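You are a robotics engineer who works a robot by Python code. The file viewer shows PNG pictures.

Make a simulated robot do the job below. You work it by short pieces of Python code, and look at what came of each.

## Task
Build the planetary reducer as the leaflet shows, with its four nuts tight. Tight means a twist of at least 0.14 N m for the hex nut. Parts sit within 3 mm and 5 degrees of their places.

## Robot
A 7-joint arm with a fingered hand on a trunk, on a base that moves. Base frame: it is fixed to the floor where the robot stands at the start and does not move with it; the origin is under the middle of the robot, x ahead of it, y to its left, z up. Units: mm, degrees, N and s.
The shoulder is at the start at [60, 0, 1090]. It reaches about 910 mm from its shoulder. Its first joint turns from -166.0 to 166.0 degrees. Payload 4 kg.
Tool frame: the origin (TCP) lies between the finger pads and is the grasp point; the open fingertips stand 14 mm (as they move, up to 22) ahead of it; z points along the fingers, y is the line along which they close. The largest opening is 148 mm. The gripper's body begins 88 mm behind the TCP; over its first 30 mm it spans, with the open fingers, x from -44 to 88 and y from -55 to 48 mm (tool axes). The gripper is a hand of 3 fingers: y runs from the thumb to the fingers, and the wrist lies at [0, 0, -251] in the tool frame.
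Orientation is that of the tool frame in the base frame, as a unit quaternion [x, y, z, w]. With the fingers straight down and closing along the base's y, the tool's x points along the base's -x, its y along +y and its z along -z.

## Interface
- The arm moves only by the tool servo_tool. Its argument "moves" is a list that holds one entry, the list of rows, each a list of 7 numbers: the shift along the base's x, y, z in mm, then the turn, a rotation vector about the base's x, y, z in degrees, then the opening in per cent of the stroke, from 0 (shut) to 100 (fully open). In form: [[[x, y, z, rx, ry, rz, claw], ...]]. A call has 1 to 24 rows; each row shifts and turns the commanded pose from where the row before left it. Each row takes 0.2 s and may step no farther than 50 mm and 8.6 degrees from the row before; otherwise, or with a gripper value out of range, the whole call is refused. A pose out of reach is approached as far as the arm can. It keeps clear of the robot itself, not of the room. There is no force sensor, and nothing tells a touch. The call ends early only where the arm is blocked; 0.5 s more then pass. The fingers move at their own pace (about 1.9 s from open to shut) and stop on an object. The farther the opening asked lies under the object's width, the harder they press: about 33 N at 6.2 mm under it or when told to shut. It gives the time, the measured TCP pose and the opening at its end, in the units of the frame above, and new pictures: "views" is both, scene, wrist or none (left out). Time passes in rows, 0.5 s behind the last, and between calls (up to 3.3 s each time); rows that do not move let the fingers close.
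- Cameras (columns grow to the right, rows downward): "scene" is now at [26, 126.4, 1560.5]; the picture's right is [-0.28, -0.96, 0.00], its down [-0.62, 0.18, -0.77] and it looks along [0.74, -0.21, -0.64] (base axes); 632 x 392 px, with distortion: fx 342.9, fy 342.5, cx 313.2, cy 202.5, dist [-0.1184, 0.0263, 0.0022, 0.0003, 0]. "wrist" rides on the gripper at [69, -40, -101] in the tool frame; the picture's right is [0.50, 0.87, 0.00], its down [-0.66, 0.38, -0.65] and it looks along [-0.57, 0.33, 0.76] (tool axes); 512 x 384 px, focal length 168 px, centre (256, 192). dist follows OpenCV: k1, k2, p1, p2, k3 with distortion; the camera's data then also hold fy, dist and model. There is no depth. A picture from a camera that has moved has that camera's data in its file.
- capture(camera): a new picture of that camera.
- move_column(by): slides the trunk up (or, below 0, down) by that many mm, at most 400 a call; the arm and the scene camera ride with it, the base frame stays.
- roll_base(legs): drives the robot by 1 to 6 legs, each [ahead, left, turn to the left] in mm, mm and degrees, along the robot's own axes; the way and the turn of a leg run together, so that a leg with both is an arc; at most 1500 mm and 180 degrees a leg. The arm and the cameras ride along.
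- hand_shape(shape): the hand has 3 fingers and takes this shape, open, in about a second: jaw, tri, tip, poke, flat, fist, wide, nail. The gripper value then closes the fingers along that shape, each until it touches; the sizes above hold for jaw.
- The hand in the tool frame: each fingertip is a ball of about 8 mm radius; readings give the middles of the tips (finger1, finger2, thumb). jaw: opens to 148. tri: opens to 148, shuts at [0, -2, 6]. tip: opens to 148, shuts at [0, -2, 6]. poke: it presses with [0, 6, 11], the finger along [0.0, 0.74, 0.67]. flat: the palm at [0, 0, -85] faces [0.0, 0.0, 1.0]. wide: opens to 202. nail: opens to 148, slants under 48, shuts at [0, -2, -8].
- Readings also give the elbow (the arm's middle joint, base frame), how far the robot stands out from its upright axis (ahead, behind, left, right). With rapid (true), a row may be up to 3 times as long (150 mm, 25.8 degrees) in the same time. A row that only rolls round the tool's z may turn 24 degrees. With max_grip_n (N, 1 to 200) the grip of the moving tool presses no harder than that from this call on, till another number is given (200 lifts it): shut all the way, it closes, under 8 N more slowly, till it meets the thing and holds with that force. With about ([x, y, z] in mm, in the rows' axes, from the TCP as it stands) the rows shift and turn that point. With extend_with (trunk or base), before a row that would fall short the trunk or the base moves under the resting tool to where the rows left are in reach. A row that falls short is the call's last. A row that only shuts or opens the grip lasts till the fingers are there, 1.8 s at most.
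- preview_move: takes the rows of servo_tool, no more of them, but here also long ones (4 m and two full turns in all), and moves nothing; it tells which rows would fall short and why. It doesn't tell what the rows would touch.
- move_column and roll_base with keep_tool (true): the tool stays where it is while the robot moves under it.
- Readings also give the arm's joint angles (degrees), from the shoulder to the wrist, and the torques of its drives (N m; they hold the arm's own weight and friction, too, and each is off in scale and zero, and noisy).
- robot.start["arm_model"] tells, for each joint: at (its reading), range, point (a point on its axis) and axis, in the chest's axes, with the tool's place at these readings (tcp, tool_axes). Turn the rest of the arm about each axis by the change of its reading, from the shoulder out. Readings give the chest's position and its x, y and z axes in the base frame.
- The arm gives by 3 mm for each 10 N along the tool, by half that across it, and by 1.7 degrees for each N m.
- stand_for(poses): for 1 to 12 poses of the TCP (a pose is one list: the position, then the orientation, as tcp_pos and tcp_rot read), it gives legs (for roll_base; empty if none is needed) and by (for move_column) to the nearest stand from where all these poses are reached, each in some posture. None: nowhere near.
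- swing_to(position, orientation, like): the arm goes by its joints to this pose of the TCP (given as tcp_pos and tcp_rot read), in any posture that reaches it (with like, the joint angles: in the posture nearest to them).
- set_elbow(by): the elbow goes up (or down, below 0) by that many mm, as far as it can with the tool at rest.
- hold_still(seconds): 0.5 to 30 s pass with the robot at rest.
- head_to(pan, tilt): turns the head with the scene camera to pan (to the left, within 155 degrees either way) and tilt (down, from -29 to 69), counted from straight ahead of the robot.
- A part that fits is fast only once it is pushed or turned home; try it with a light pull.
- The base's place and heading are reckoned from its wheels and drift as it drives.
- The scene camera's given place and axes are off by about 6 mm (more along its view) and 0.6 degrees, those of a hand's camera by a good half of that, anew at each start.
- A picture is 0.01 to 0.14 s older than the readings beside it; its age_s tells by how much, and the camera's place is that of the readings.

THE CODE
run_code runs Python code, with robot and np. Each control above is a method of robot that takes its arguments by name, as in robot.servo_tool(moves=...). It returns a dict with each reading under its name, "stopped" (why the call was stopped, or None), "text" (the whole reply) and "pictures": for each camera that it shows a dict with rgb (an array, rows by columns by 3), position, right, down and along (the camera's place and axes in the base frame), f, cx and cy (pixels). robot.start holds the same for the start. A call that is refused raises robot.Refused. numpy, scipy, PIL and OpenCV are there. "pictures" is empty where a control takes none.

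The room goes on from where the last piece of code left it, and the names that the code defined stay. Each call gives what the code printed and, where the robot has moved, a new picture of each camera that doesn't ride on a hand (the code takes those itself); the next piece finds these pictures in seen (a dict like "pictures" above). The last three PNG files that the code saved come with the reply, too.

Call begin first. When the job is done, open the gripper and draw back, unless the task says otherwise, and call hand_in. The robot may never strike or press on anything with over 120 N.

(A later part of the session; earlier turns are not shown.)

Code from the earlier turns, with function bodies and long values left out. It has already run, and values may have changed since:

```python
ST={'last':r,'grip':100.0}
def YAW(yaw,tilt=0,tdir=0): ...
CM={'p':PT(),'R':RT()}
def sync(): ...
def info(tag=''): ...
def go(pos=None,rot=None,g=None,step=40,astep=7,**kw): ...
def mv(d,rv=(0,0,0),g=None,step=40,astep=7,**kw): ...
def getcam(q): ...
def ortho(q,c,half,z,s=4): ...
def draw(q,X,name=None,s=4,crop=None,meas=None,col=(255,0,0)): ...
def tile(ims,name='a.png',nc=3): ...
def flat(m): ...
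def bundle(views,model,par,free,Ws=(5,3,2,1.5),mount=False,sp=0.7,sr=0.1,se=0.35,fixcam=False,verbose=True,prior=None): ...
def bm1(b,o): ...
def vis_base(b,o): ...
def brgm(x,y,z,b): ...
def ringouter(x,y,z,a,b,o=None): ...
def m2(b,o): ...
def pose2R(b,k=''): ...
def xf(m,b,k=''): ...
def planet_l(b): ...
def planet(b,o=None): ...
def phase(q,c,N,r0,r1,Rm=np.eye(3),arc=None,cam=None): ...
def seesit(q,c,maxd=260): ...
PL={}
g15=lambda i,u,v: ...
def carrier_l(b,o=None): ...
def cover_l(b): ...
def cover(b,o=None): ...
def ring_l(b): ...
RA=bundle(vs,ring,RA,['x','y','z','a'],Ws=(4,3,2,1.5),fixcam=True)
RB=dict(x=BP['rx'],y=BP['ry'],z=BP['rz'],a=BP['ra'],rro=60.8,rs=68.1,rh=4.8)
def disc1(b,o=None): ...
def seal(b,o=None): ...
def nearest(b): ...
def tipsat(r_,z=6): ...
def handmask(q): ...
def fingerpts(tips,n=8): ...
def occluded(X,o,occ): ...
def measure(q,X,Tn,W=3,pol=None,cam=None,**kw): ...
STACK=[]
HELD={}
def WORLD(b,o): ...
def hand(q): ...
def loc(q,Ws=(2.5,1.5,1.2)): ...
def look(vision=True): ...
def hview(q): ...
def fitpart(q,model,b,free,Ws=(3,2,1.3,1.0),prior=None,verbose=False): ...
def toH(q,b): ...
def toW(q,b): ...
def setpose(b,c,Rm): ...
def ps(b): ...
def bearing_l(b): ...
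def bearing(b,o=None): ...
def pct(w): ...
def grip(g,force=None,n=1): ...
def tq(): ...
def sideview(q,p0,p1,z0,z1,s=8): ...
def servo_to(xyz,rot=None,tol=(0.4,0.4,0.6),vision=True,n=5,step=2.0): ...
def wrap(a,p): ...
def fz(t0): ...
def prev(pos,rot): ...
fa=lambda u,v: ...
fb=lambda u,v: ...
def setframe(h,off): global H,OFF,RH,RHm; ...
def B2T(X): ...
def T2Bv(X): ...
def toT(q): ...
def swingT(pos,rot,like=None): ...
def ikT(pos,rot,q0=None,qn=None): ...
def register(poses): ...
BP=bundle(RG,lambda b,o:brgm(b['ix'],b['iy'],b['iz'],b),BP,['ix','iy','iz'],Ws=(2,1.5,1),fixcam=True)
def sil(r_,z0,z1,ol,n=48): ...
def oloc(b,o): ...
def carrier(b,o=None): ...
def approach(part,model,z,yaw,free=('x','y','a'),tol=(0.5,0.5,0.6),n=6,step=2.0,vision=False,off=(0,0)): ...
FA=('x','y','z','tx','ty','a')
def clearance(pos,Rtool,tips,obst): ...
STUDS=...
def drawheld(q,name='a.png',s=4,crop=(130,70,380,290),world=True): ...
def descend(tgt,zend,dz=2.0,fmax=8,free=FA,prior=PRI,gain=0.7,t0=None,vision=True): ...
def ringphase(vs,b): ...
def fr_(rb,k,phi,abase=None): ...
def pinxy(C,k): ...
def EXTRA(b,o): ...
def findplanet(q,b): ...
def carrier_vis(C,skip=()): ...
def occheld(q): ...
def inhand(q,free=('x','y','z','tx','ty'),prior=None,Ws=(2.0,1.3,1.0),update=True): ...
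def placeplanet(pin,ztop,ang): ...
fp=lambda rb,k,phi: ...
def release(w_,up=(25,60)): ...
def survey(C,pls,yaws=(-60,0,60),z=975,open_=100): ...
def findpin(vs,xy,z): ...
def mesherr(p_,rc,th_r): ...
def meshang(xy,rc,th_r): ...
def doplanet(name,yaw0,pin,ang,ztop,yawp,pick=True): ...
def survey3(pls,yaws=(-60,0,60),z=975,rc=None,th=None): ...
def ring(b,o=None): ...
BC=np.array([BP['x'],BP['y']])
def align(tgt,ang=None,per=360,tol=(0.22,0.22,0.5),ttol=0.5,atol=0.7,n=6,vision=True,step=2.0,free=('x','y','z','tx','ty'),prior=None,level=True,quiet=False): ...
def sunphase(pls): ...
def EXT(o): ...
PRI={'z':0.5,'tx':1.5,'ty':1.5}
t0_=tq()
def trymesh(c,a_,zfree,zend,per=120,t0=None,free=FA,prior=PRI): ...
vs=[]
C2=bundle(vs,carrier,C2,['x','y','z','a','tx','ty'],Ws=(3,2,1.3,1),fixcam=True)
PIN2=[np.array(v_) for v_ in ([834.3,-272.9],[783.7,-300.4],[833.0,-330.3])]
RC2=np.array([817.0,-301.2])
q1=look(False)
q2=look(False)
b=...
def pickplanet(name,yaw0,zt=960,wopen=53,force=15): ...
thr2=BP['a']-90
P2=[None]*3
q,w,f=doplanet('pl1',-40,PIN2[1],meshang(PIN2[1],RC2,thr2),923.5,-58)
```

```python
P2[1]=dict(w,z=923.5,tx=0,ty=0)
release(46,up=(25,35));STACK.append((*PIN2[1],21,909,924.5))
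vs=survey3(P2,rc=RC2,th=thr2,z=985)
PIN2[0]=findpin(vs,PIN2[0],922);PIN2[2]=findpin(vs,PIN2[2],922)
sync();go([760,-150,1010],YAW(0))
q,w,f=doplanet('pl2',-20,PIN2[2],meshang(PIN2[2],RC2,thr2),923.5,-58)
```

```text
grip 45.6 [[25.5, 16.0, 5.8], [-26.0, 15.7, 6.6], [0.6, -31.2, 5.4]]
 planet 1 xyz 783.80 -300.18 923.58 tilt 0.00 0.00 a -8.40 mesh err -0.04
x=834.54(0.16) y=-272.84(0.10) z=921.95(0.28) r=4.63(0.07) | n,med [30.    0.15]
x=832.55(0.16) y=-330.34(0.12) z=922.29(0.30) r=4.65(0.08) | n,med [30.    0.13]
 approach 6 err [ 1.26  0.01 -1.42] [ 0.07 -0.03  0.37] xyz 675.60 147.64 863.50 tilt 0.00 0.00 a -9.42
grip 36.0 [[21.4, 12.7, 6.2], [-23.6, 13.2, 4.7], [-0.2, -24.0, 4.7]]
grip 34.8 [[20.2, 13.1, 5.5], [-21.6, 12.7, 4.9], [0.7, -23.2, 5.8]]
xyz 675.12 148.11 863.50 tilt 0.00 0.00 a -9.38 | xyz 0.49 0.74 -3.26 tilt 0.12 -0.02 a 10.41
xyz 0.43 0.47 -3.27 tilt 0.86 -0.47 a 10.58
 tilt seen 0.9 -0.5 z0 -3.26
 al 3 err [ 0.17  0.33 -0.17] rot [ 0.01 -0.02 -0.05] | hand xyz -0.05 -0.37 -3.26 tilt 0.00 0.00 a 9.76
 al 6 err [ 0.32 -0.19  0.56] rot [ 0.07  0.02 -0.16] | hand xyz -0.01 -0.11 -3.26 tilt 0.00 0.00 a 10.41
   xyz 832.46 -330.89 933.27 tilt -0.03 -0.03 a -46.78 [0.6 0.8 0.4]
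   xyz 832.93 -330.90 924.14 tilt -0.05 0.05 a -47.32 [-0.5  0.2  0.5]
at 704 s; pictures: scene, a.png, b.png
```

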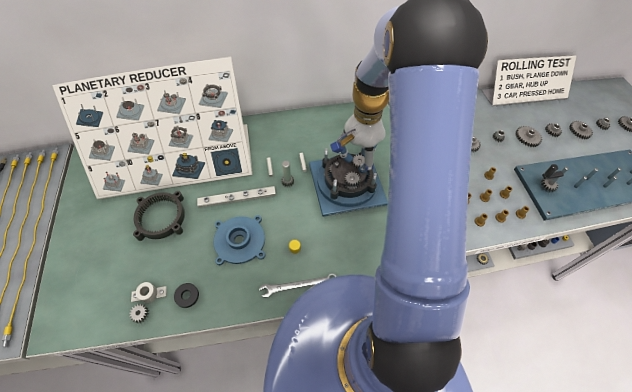

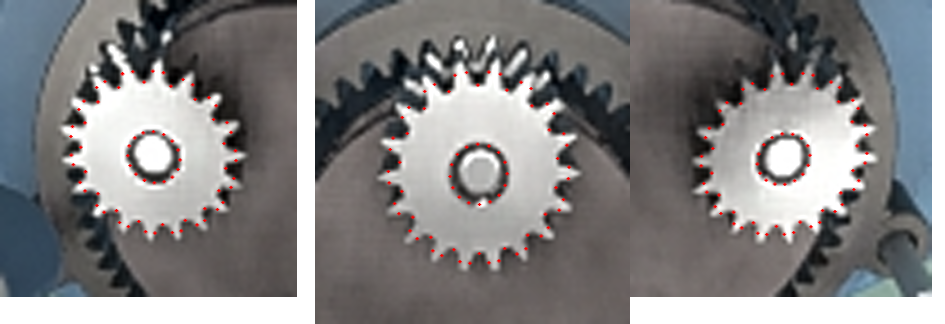

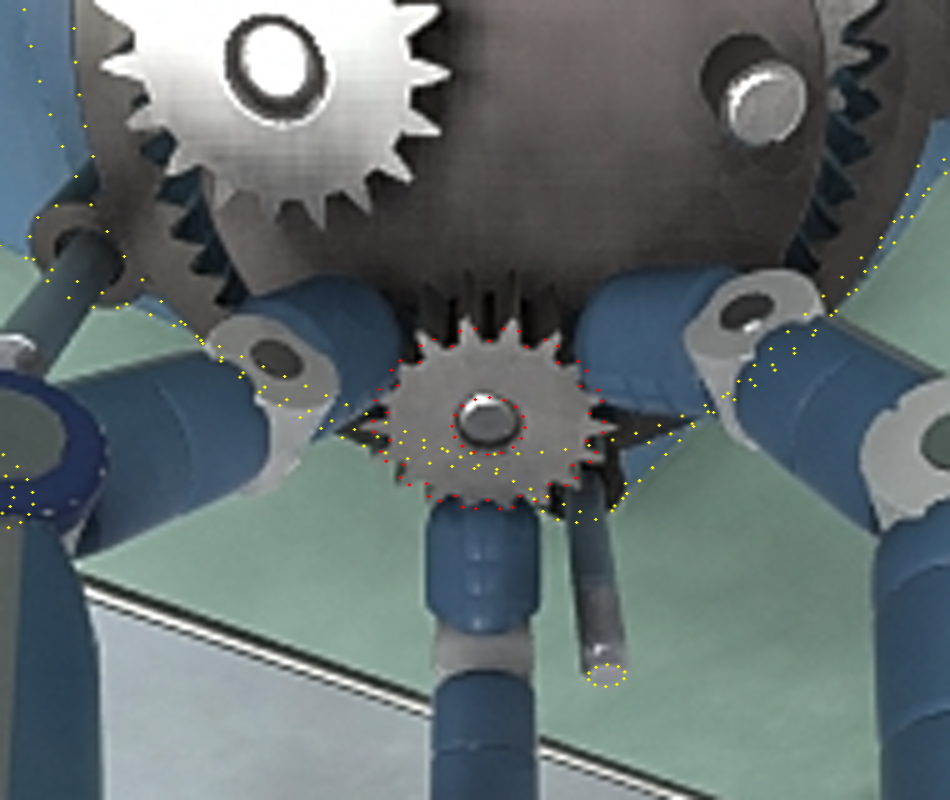

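```python
P2[2]=dict(w,z=923.5,tx=0,ty=0)
release(46,up=(25,35));STACK.append((*PIN2[2],21,909,924.5))
vs=survey3(P2,rc=RC2,th=thr2,z=985)
PIN2[0]=findpin(vs,PIN2[0],922)
sync();go([760,-150,1010],YAW(0));go([565,215,980],YAW(-70));go([562,218,925],step=20);q1=look(False)
go([562,218,925],YAW(20));q2=look(False)
b=findplanet(q2,PL['pl3']);print(ps(b));PL['pl3'].update(x=b['x'],y=b['y'],a=b['a'])
tile([ortho(x,[575,215],55,z_,5) for x in(q1,q2) for z_ in (855,863.5,880)],'b.png',3)
```

```text
grip 45.0 [[25.3, 14.9, 5.3], [-26.0, 14.4, 6.5], [-0.4, -30.6, 6.2]]
 planet 1 xyz 783.92 -300.64 923.54 tilt 0.00 0.00 a -8.46 mesh err 0.02
 planet 2 xyz 832.60 -330.56 923.47 tilt 0.00 0.00 a -7.12 mesh err -0.00
x=834.71(0.16) y=-273.46(0.10) z=922.15(0.28) r=4.75(0.07) | n,med [30.    0.08]
xyz 559.51 217.77 863.50 tilt 0.00 0.00 a -15.01
at 722 s; pictures: scene, a.png, b.png
```

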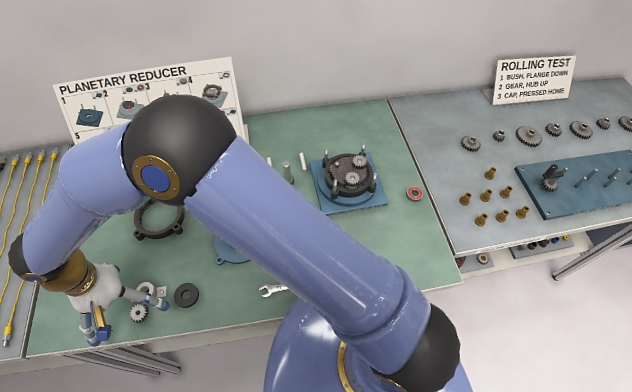

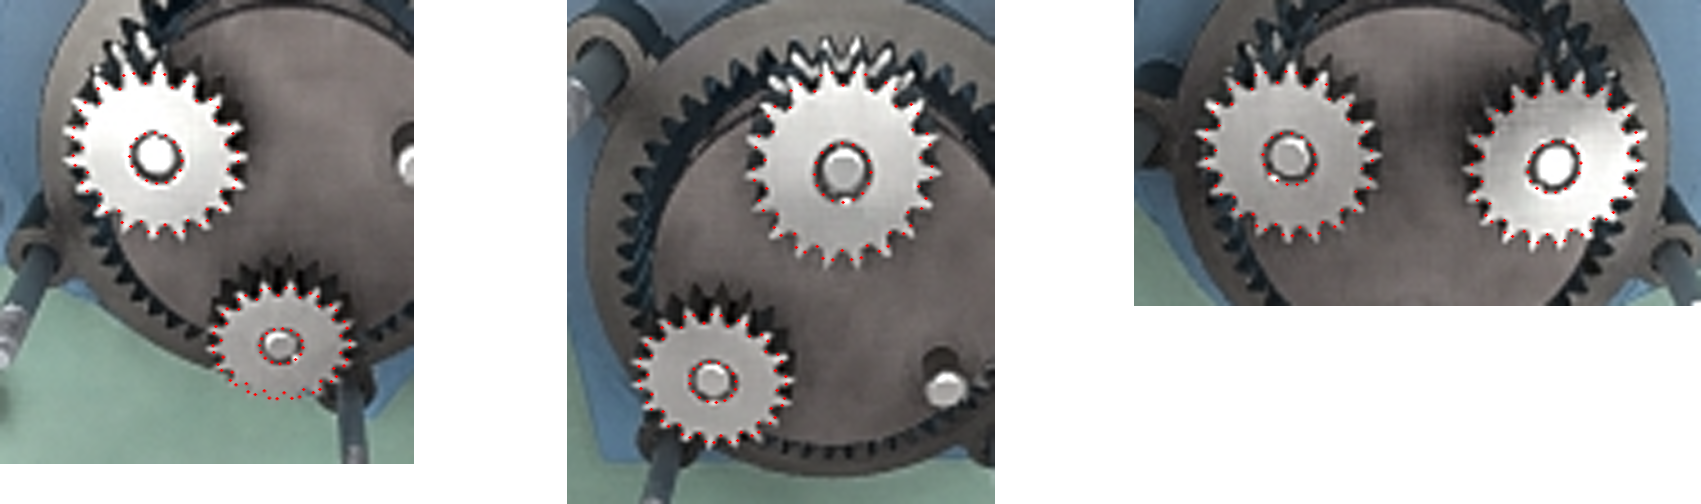

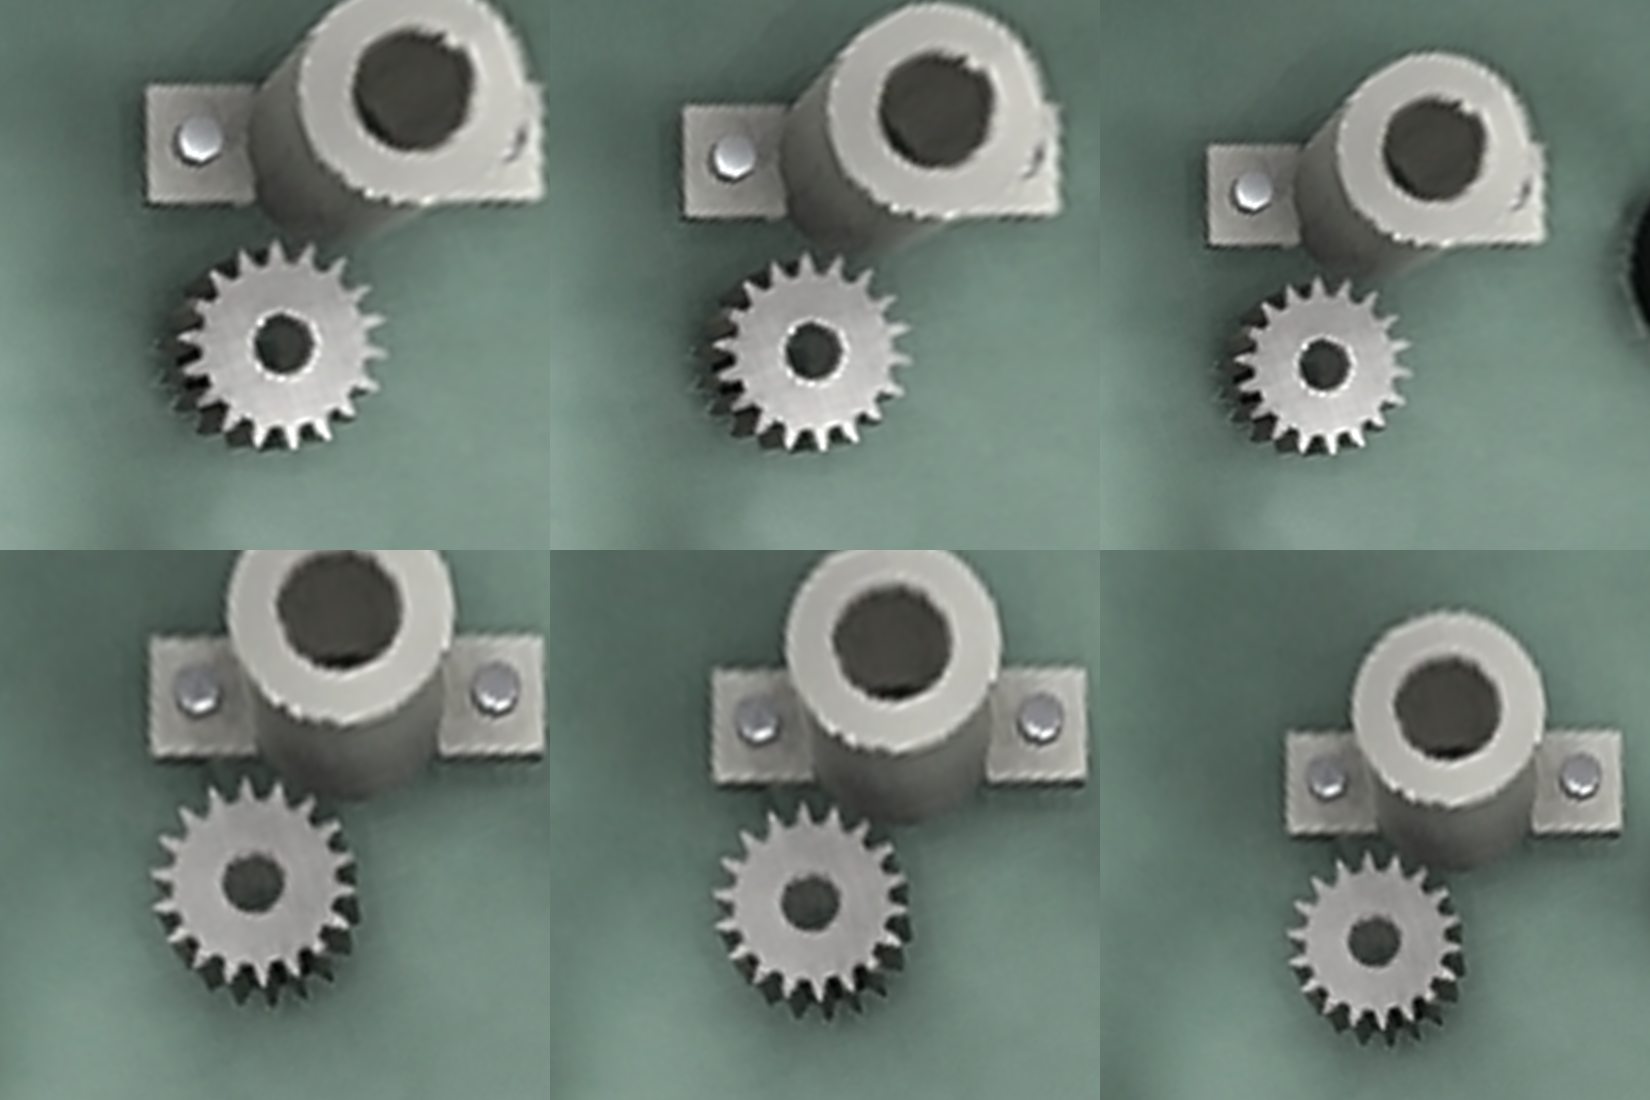

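```python
q,w,f=doplanet('pl3',-65,PIN2[0],meshang(PIN2[0],RC2,thr2),923.5,-57)
```

```text
approach 6 err [-0.98  0.88 -0.76] [-0.13  0.07  0.27] xyz 559.55 216.67 863.50 tilt 0.00 0.00 a -14.87
grip 33.4 [[21.5, 13.2, 5.0], [-20.8, 12.9, 5.5], [0.3, -24.0, 6.0]]
grip 32.7 [[20.5, 13.3, 4.4], [-20.8, 12.9, 5.5], [0.1, -23.8, 6.1]]
xyz 561.14 217.07 863.50 tilt 0.00 0.00 a -14.88 | xyz 0.18 0.78 -2.03 tilt -0.08 -0.13 a 50.17
xyz 0.21 0.68 -2.04 tilt 1.76 -0.32 a 50.61
 tilt seen 1.8 -0.3 z0 -2.03
 al 2 err [-0.29 -0.52 -1.56] rot [-0.   -0.02  0.08] | hand xyz -0.48 -0.40 -2.04 tilt 0.00 0.00 a 49.66
 al 7 err [-0.69  0.49 -0.2 ] rot [0.02 0.   0.2 ] | hand xyz -0.27 -0.23 -2.03 tilt 0.00 0.00 a 49.60
   xyz 834.96 -273.50 935.34 tilt -0.02 -0.04 a -6.02 [ 0.3  0.3 -0.8]
   xyz 834.91 -273.82 924.20 tilt 0.02 0.03 a -5.81 [-0.1 -0.  -1.5]
at 757 s; pictures: scene, b.png
```

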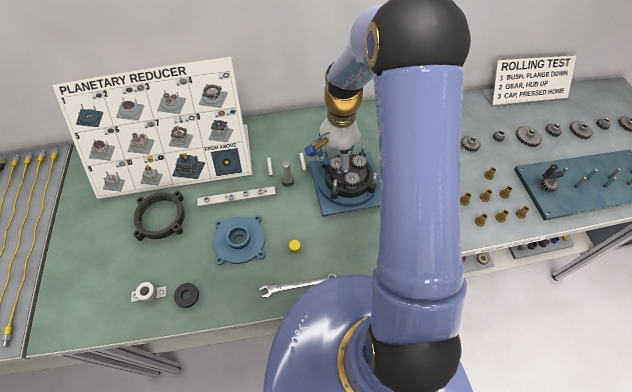

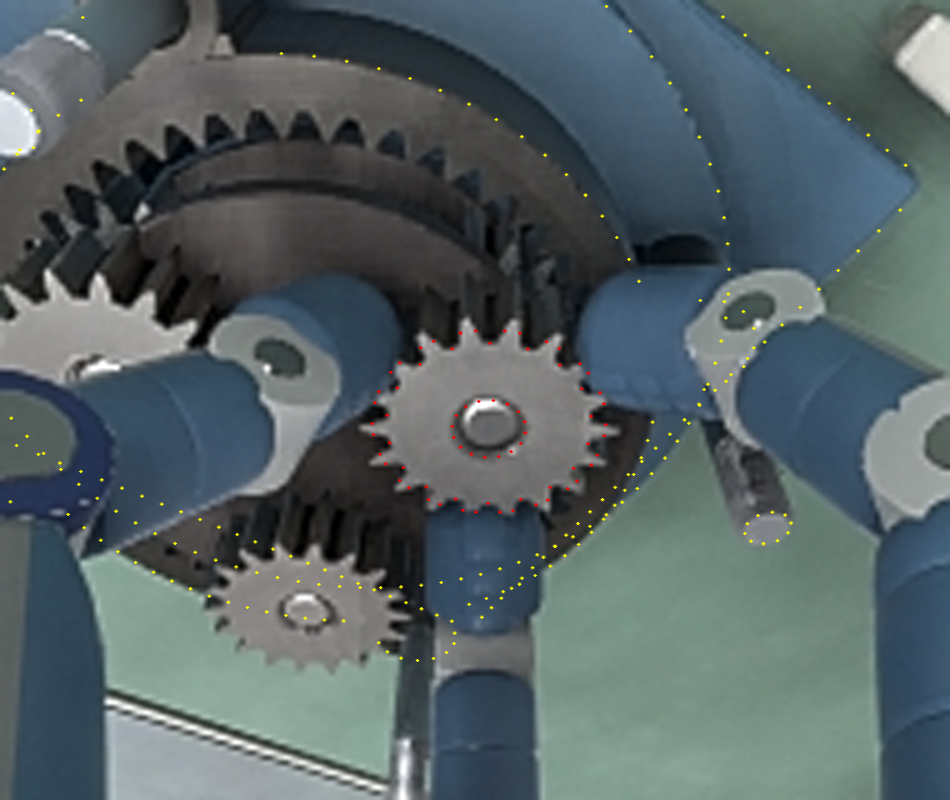

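```python
P2[0]=dict(w,z=923.5,tx=0,ty=0)
release(45,up=(25,35));STACK.append((*PIN2[0],21,909,924.5))
vs=survey3(P2,rc=RC2,th=thr2,z=985)
SC2,o_,ths2=sunphase(P2);print(SC2,o_,ths2)
SS=[]
for x,y,z,y_ in [(850,-149,1000,60),(850,-170,975,0),(850,-160,975,-60),(845,-160,975,-120)]:
    go([x,y,z],YAW(y_));SS.append(look())
tile([ortho(x,[850,-148.6],30,863.5,10) for x in SS],'b.png',3)
```

```text
grip 43.9 [[25.6, 15.1, 5.7], [-25.9, 14.5, 5.5], [-0.2, -30.1, 6.7]]
 planet 0 xyz 835.06 -273.49 923.42 tilt 0.00 0.00 a -5.49 mesh err -0.02
 planet 1 xyz 784.19 -299.89 923.49 tilt 0.00 0.00 a -9.24 mesh err -0.13
 planet 2 xyz 832.44 -330.45 923.50 tilt 0.00 0.00 a -7.82 mesh err -0.05
[ 817.23 -301.27] [0.7 5.8 4. ] 3.5266705968115906
at 775 s; pictures: scene, a.png, b.png
```

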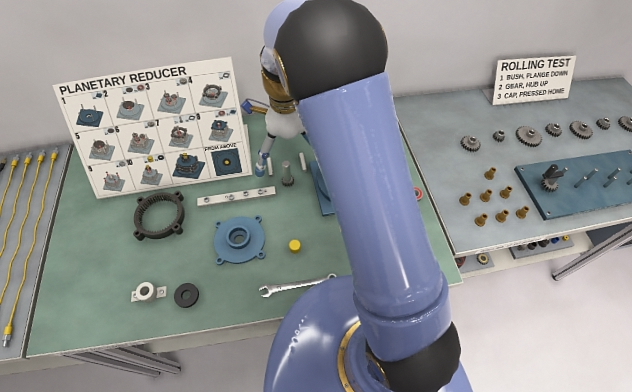

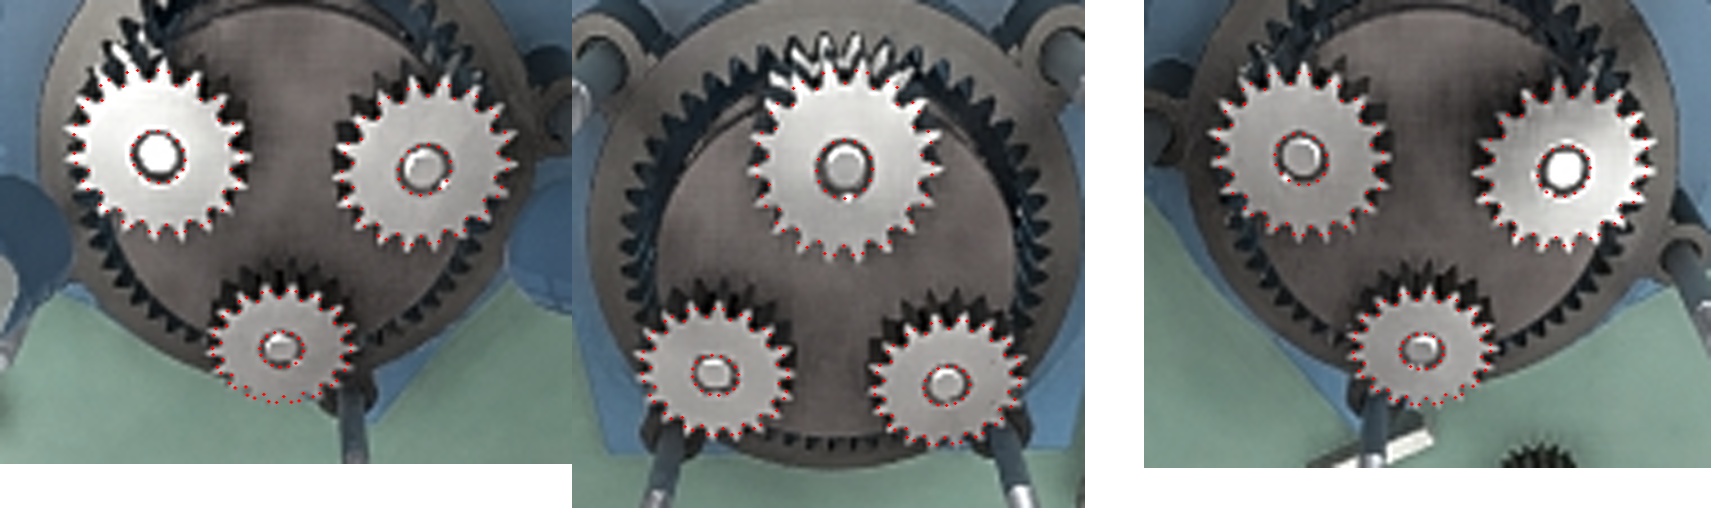

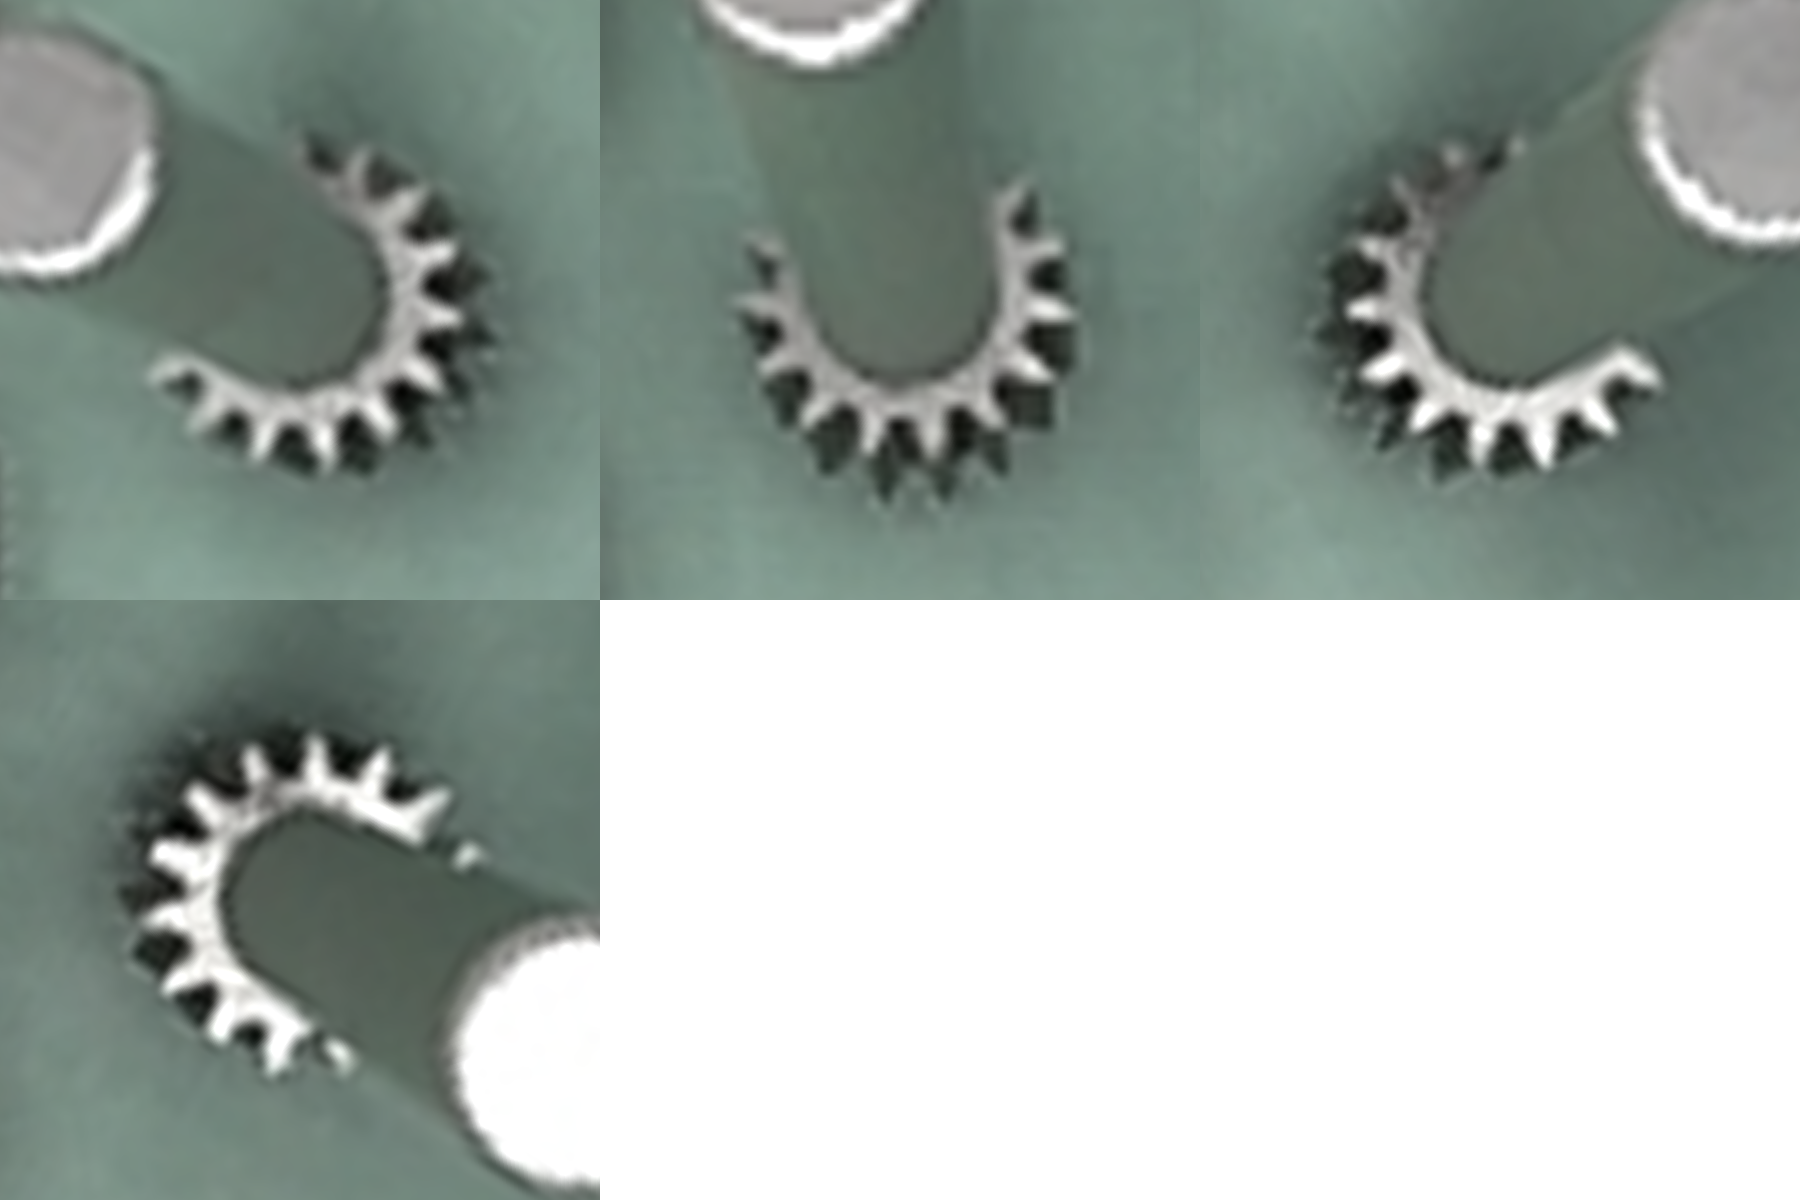

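```python
go([800,-50,1020],YAW(-20));go([785,182,1000],YAW(60.5),g=pct(136));go([RA['x'],RA['y'],910],step=15);info()
q,b=approach(RA,ring,886,lambda b:b['a']+60,tol=(0.7,0.7,1.5))
q,b=approach(RA,ring,871,lambda b:b['a']+60,tol=(0.7,0.7,0.8));t0_=tq()
grip(0,7,3);grip(0,30,3)
q=look(False);b=fitpart(q,ring,b,['x','y','a'],Ws=(3,2,1.3));bh=toH(q,b);print(ps(b),'|',ps(bh))
print(ps(fitpart(hview(q),ring,bh,list(FA),Ws=(2,1.3,1))))
HELD.update(b=bh,cyl=[(61,-24,0)],model=ring)
mv([0,0,15],step=3);q=look(False);print(ps(inhand(q,FA,prior={})),fz(t0_),ST['last']['fingertips'])
drawheld(q,s=4,crop=(90,60,420,300),world=False);
```

```text
t 783.1 cmd [800. 182. 910.] err [2.9 0.4 1.1] rot err [-0.15  0.21 -0.03] w 133.8 J [-33.7, 64.0, 25.9, 56.6, -25.7, 64.5, -63.2] cz 1153.4
 approach 2 err [ 0.16  0.41 -0.71] [ 0.21 -0.24 -0.34] xyz 799.45 182.11 873.42 tilt 0.00 0.00 a 0.65
 approach 2 err [-0.3  -0.34  0.32] [ 0.1   0.35 -0.05] xyz 800.02 182.98 873.42 tilt 0.00 0.00 a 0.72
grip 116.2 [[58.0, 33.3, 5.3], [-56.5, 32.5, 5.1], [0.6, -67.5, 6.0]]
grip 112.5 [[57.6, 33.0, 5.7], [-55.7, 32.0, 5.1], [0.9, -64.8, 5.8]]
xyz 800.02 183.00 873.42 tilt 0.00 0.00 a 0.65 | xyz -0.20 -0.06 2.71 tilt 0.40 0.06 a -60.15
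xyz -0.14 -0.06 2.69 tilt 0.37 0.34 a -60.13
xyz -0.24 -0.07 2.15 tilt 0.43 0.20 a -60.11 [-1.26 -1.44 -8.54  0.48 -0.26 -0.03] [[57.6, 33.0, 5.7], [-56.3, 31.8, 5.2], [0.9, -64.8, 5.8]]
at 793 s; pictures: scene, a.png
```

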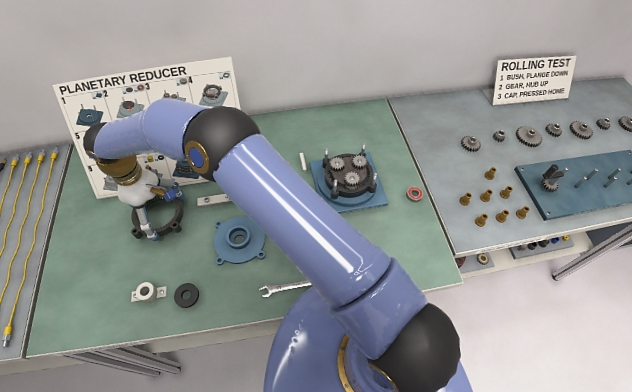

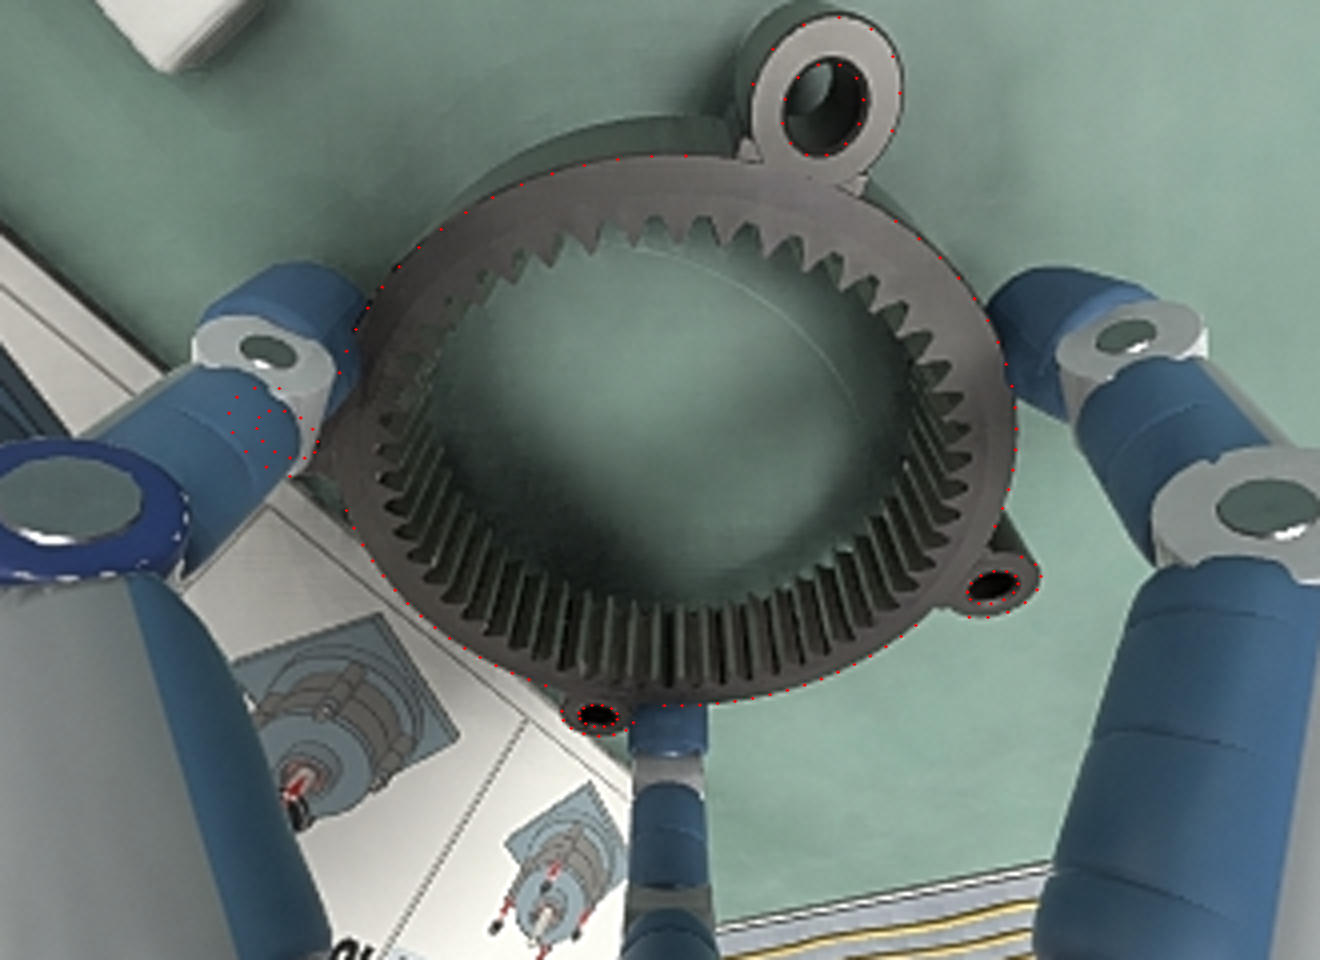

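```python
PRI={'z':1,'tx':2,'ty':2}
mv([-15,0,115],step=15);go([780,-100,1000],YAW(10),step=20,astep=5);go([*BC,1000],YAW(thr2+60),step=20,astep=5)
q=look();print(ps(inhand(q,FA,prior={})),q['D'],q['sd'])
q,w=align([*BC,980],thr2-0.2,360,tol=(0.8,0.8,1.5),ttol=0.45,atol=0.4,free=FA,prior=PRI,quiet=True)
q,w=align([*BC,973.5],thr2-0.2,360,tol=(0.55,0.55,0.8),ttol=0.5,atol=0.3,free=FA,prior=PRI,quiet=True)
t0_=tq()
q,w,f=descend(BC,962,dz=4,fmax=6,prior=PRI,t0=t0_,gain=0.5)
if f[2]<6: q,w,f=descend(BC,949.5,dz=7,fmax=6,prior=PRI,t0=t0_,gain=0.5)
if f[2]<6: q,w,f=descend(BC,940,dz=3.3,fmax=5,prior=PRI,t0=t0_,gain=0.5)
drawheld(q,s=4,crop=(90,20,420,300));
```

```text
xyz -0.58 0.08 1.93 tilt 0.04 0.38 a -60.41 [-0.95  0.15 -0.1   0.01  0.03 -0.03] [0.12 0.15 0.23 0.04 0.05 0.04]
 al 2 err [-0.31  0.64 -1.25] rot [-0.34  0.16 -0.22] | hand xyz -0.74 0.21 1.89 tilt -0.00 0.33 a -60.23
 al 3 err [ 0.22 -0.13 -0.05] rot [-0.28  0.1  -0.12] | hand xyz -0.74 0.21 1.86 tilt 0.01 0.33 a -60.27
   xyz 816.79 -301.95 970.24 tilt 0.29 -0.05 a -88.63 | hand z 1.85 F [0.8 0.5 0.4]
   xyz 817.65 -301.35 965.09 tilt 0.31 0.03 a -88.57 | hand z 1.76 F [-1.3  0.7  0.4]
   xyz 816.86 -301.70 961.76 tilt 0.38 0.00 a -88.58 | hand z 1.71 F [ 2.1  0.2 -0.7]
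   xyz 816.86 -301.63 954.94 tilt 0.43 -0.07 a -88.37 | hand z 1.60 F [2.6 1.8 0.8]
   xyz 816.98 -300.90 950.41 tilt 0.30 -0.15 a -88.55 | hand z 1.53 F [ 2.5 -0.2 -1.4]
   xyz 817.03 -300.60 948.23 tilt 0.27 -0.02 a -88.62 | hand z 1.50 F [ 3.2 -0.3 -1.3]
   xyz 817.64 -301.25 946.67 tilt 0.23 0.43 a -88.53 | hand z 1.65 F [2.4 0.  3.4]
   xyz 816.70 -301.33 944.39 tilt 0.46 0.67 a -88.57 | hand z 1.76 F [1.3 0.4 6. ]
at 823 s; pictures: scene, a.png
```

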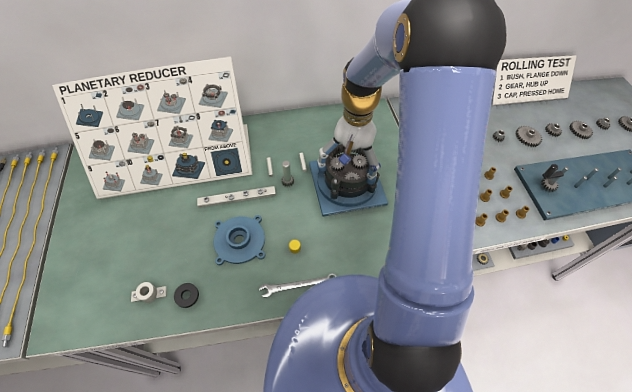

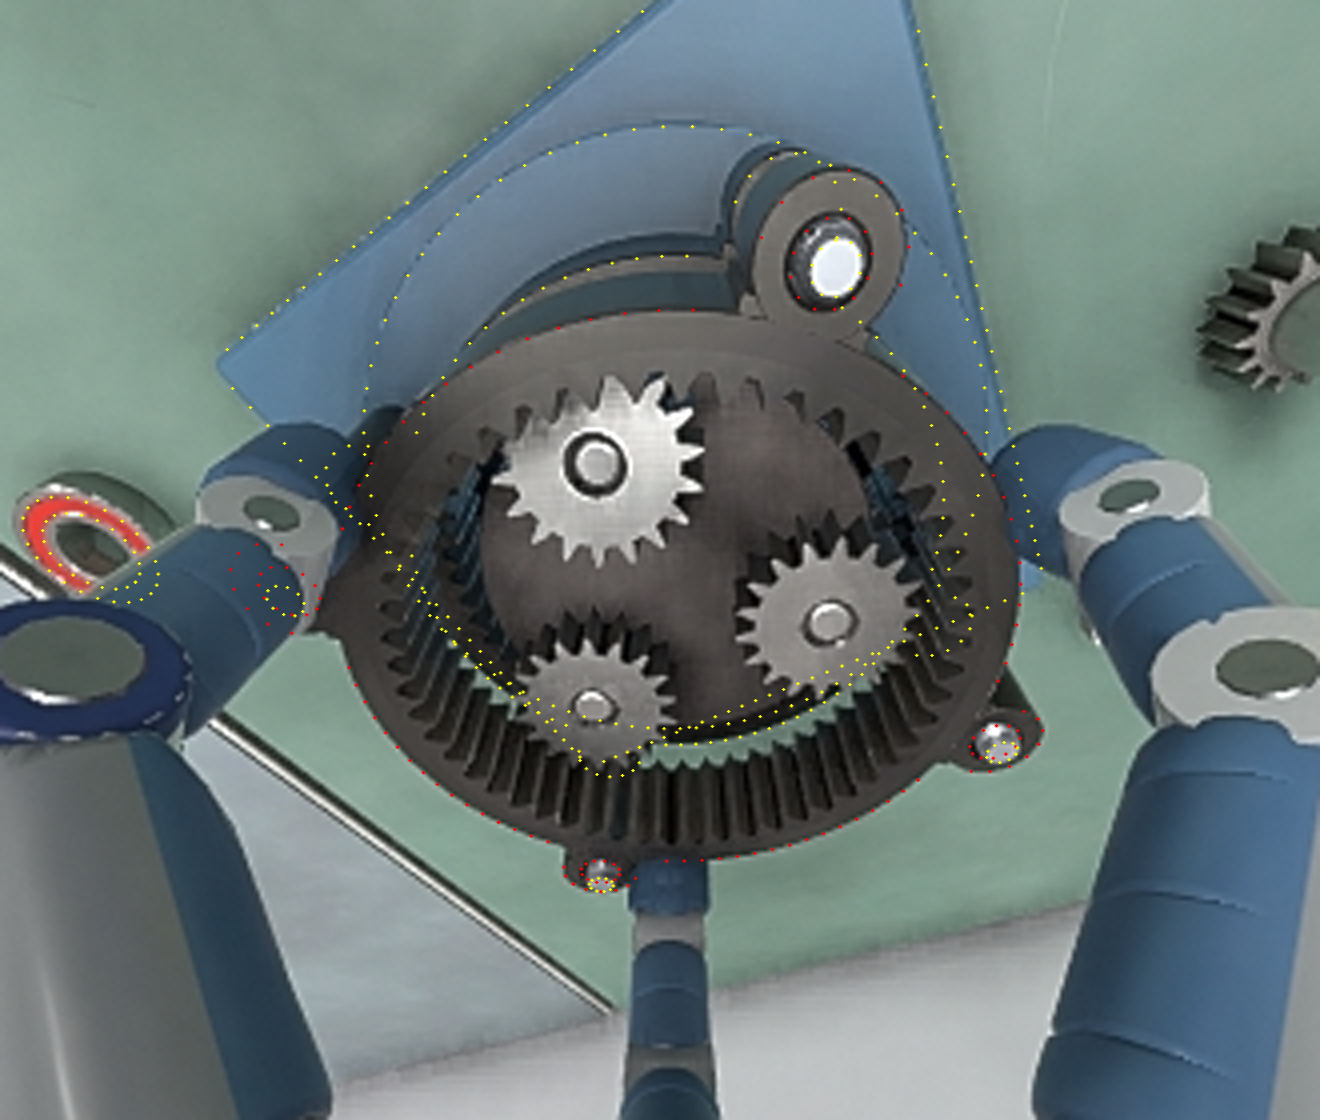

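```python
def checkpl(q,w,pls,s=9):
    ims=[]
    for k in range(3):
        b=fitpart(q,lambda b,o:planet(b)[1:],pls[k],['z'],Ws=(3,2));b2=fitpart(q,planet,b,['x','y','z','a'],Ws=(1.5,1.2,1),prior={'x':0.5,'y':0.5})
        print(k,'z by bore %.1f'%b['z'],ps(b2),'mesh %.2f'%mesherr(b2,[w['x'],w['y']],w['a']))
        ims.append(draw(q,flat(planet(b2))[0],s=s))
    tile(ims,'b.png',3)
checkpl(q,w,P2,7)
```

```text
0 z by bore 924.2 xyz 834.52 -273.66 924.85 tilt 0.00 0.00 a -6.54 mesh -0.03
1 z by bore 920.9 xyz 783.31 -300.13 921.42 tilt 0.00 0.00 a -10.15 mesh -0.15
2 z by bore 924.6 xyz 831.91 -330.63 924.73 tilt 0.00 0.00 a -8.43 mesh -0.11
at 823 s; pictures: b.png
```

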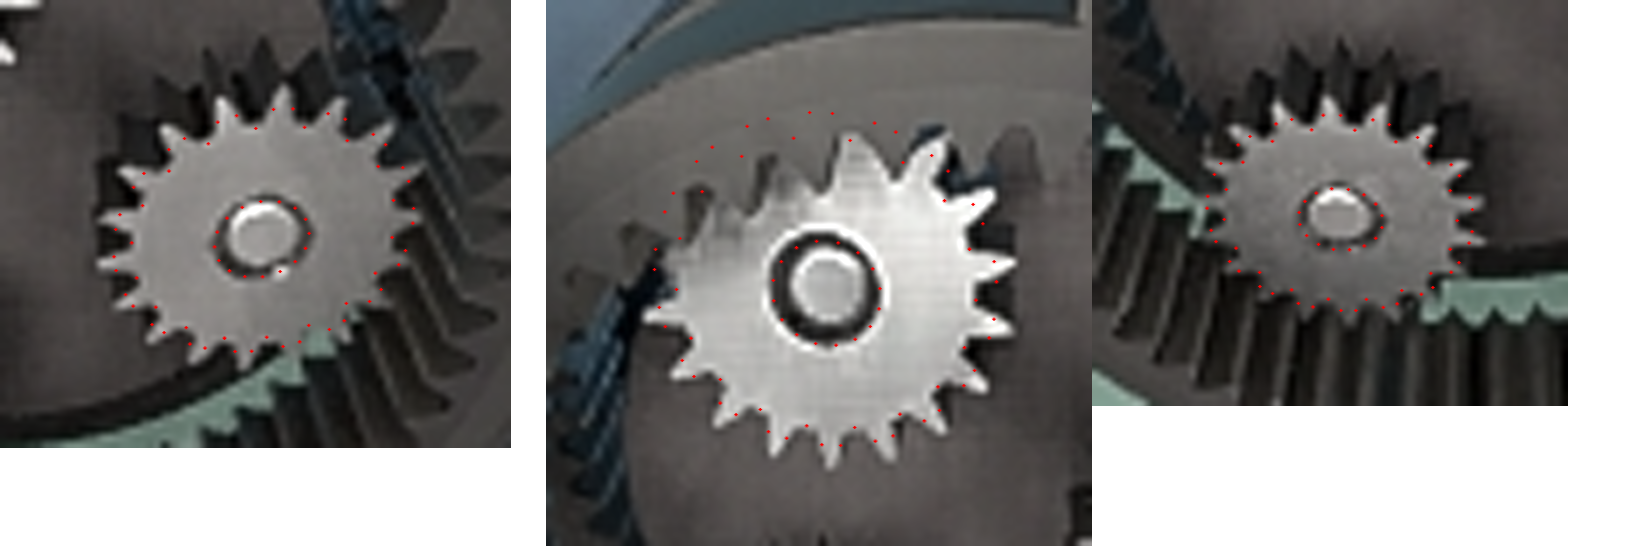

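```python
mv([0,0,7],step=1.5);q=look();w=toW(q,inhand(q,FA,PRI));print(ps(w),fz(t0_)[:3]);checkpl(q,w,P2,7)
q,w=align([*(BC+[-0.1,0.1]),949],thr2-0.65,360,tol=(0.5,0.45,0.8),ttol=0.5,atol=0.15,free=FA,prior=PRI,n=5)
checkpl(q,w,P2,7)
q,w,f=descend(BC,941,dz=3.3,fmax=4,prior=PRI,t0=t0_,gain=0.4)
checkpl(q,w,P2,7)
```

```text
xyz 816.44 -301.22 948.88 tilt 0.28 -0.01 a -88.59 [ 3.76 -0.06 -1.19]
0 z by bore 924.0 xyz 835.35 -273.31 924.31 tilt 0.00 0.00 a -5.34 mesh -0.09
1 z by bore 924.8 xyz 785.19 -299.60 924.02 tilt 0.00 0.00 a -8.21 mesh -0.13
2 z by bore 923.7 xyz 832.95 -329.89 924.11 tilt 0.00 0.00 a -7.89 mesh 0.15
 al 0 err [0.59 0.18 0.14] rot [-0.26  0.02 -0.55] | hand xyz -0.92 0.76 1.44 tilt -0.09 0.39 a -60.27
 al 1 err [-0.05 -0.    0.41] rot [-0.24 -0.15 -0.17] | hand xyz -0.98 0.77 1.48 tilt -0.06 0.46 a -60.17
 al 2 err [-0.    0.03  0.4 ] rot [-0.28 -0.11 -0.16] | hand xyz -0.98 0.78 1.47 tilt -0.07 0.46 a -60.17
 al 3 err [-0.01  0.03  0.4 ] rot [-0.27 -0.11 -0.18] | hand xyz -0.98 0.78 1.46 tilt -0.07 0.45 a -60.16
 al 4 err [-0.07 -0.17  0.02] rot [-0.24 -0.26 -0.09] | hand xyz -1.20 0.77 1.43 tilt -0.10 0.50 a -59.94
0 z by bore 923.8 xyz 835.39 -273.29 923.97 tilt 0.00 0.00 a -5.32 mesh 0.02
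1 z by bore 924.6 xyz 785.15 -299.51 924.08 tilt 0.00 0.00 a -8.26 mesh -0.02
2 z by bore 923.2 xyz 832.89 -329.90 923.97 tilt 0.00 0.00 a -8.00 mesh 0.08
   xyz 816.95 -300.83 947.37 tilt 0.03 -0.15 a -89.06 | hand z 1.49 F [2.  0.9 2.2]
   xyz 817.06 -300.80 942.69 tilt 0.15 -0.03 a -89.06 | hand z 1.33 F [ 2.4 -0.4  0.7]
   xyz 817.02 -300.94 941.27 tilt 0.28 0.02 a -89.12 | hand z 1.44 F [ 5.9 -1.2  0.5]
0 z by bore 923.8 xyz 835.34 -272.97 923.78 tilt 0.00 0.00 a -6.28 mesh 0.02
1 z by bore 923.1 xyz 784.95 -299.35 923.17 tilt 0.00 0.00 a -7.37 mesh -0.00
2 z by bore 922.6 xyz 832.80 -329.90 923.19 tilt 0.00 0.00 a -8.61 mesh 0.06
at 832 s; pictures: scene, b.png
```

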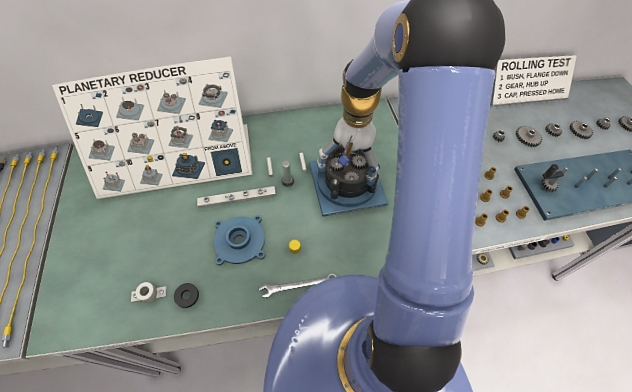

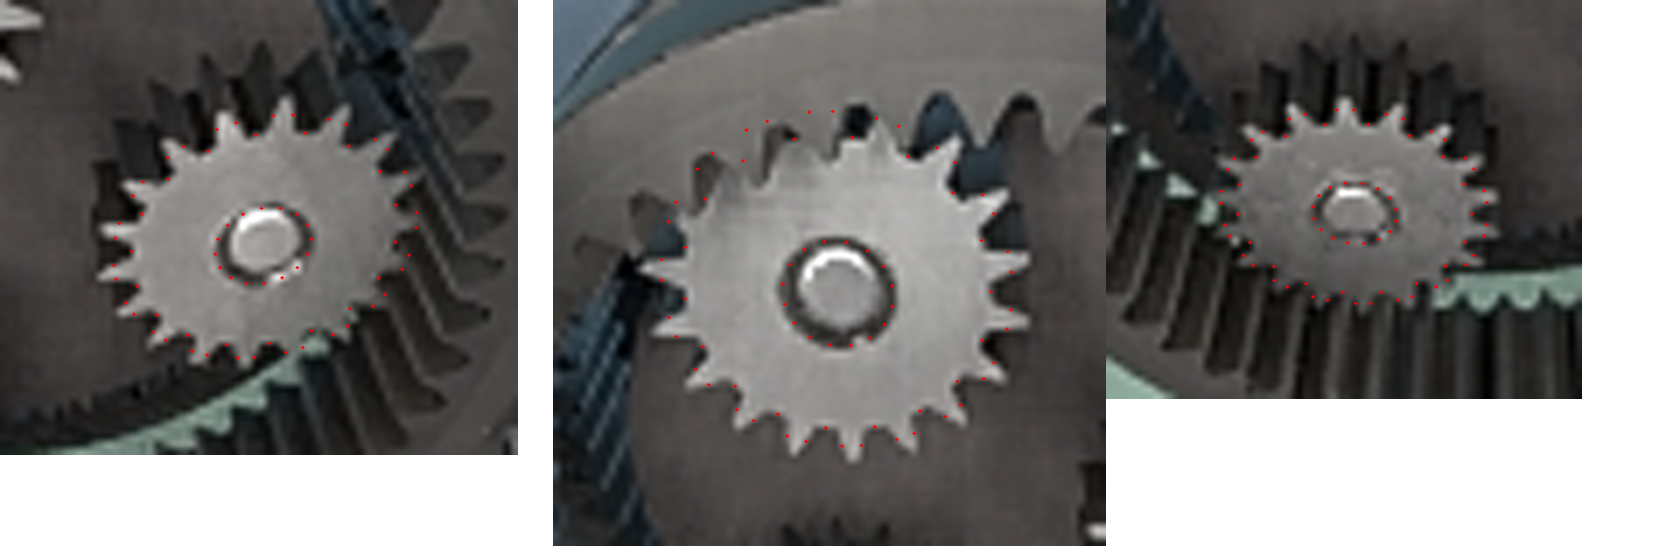

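```python
mv([0,0,-4],[0,0,0.4],step=1)
q,w,f=descend(BC,926.8,dz=5,fmax=5,prior=PRI,t0=t0_,gain=0.5)
R2=dict(w,tx=0,ty=0)
q1=release(136,up=(35,25))
STACK[:]=[(*BC,59.5,879,927)]+[(s_[0],s_[1],8,879,927) for s_ in STUDS]+[(s_[0],s_[1],4.5,927,945) for s_ in STUDS]
def EXT(o): return []
vs=survey3(P2,rc=BC,th=R2['a'],z=990)
R2=bundle(vs,ring,R2,['x','y','z','a','tx','ty'],Ws=(2,1.5,1),fixcam=True)
print([round(mesherr(p_,[R2['x'],R2['y']],R2['a']),2) for p_ in P2]);SC2,o_,ths2=sunphase(P2);print(SC2,o_,ths2)
R2.update(tx=0,ty=0)
def EXT(o): return [e for e in ring(R2) if e[3]!='hole']
```

```text
xyz 817.23 -300.71 932.22 tilt 0.27 0.35 a -88.82 | hand z 1.32 F [ 1.2 -0.5  0. ]
   xyz 817.53 -301.13 927.60 tilt 0.31 0.42 a -88.86 | hand z 0.84 F [3.7 1.  6.6]
grip 137.9 [[66.3, 38.2, 6.8], [-65.9, 37.5, 5.2], [-0.4, -76.4, 6.2]]
 planet 0 xyz 835.33 -273.02 923.52 tilt 0.00 0.00 a -6.16 mesh err 0.01
 planet 1 xyz 784.77 -299.26 923.28 tilt 0.00 0.00 a -7.34 mesh err -0.08
 planet 2 xyz 832.53 -329.74 923.37 tilt 0.00 0.00 a -8.60 mesh err 0.00
x=817.38(0.06) y=-300.95(0.06) z=927.32(0.11) a=-88.69(0.07) tx=0.00(0.14) ty=0.37(0.14) | n,med [130.     0.24]
[np.float64(0.01), np.float64(-0.07), np.float64(-0.07)]
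[ 817.54 -300.68] [1.3 3.4 4.3] 3.0294791771002063
at 848 s; pictures: scene, a.png
```

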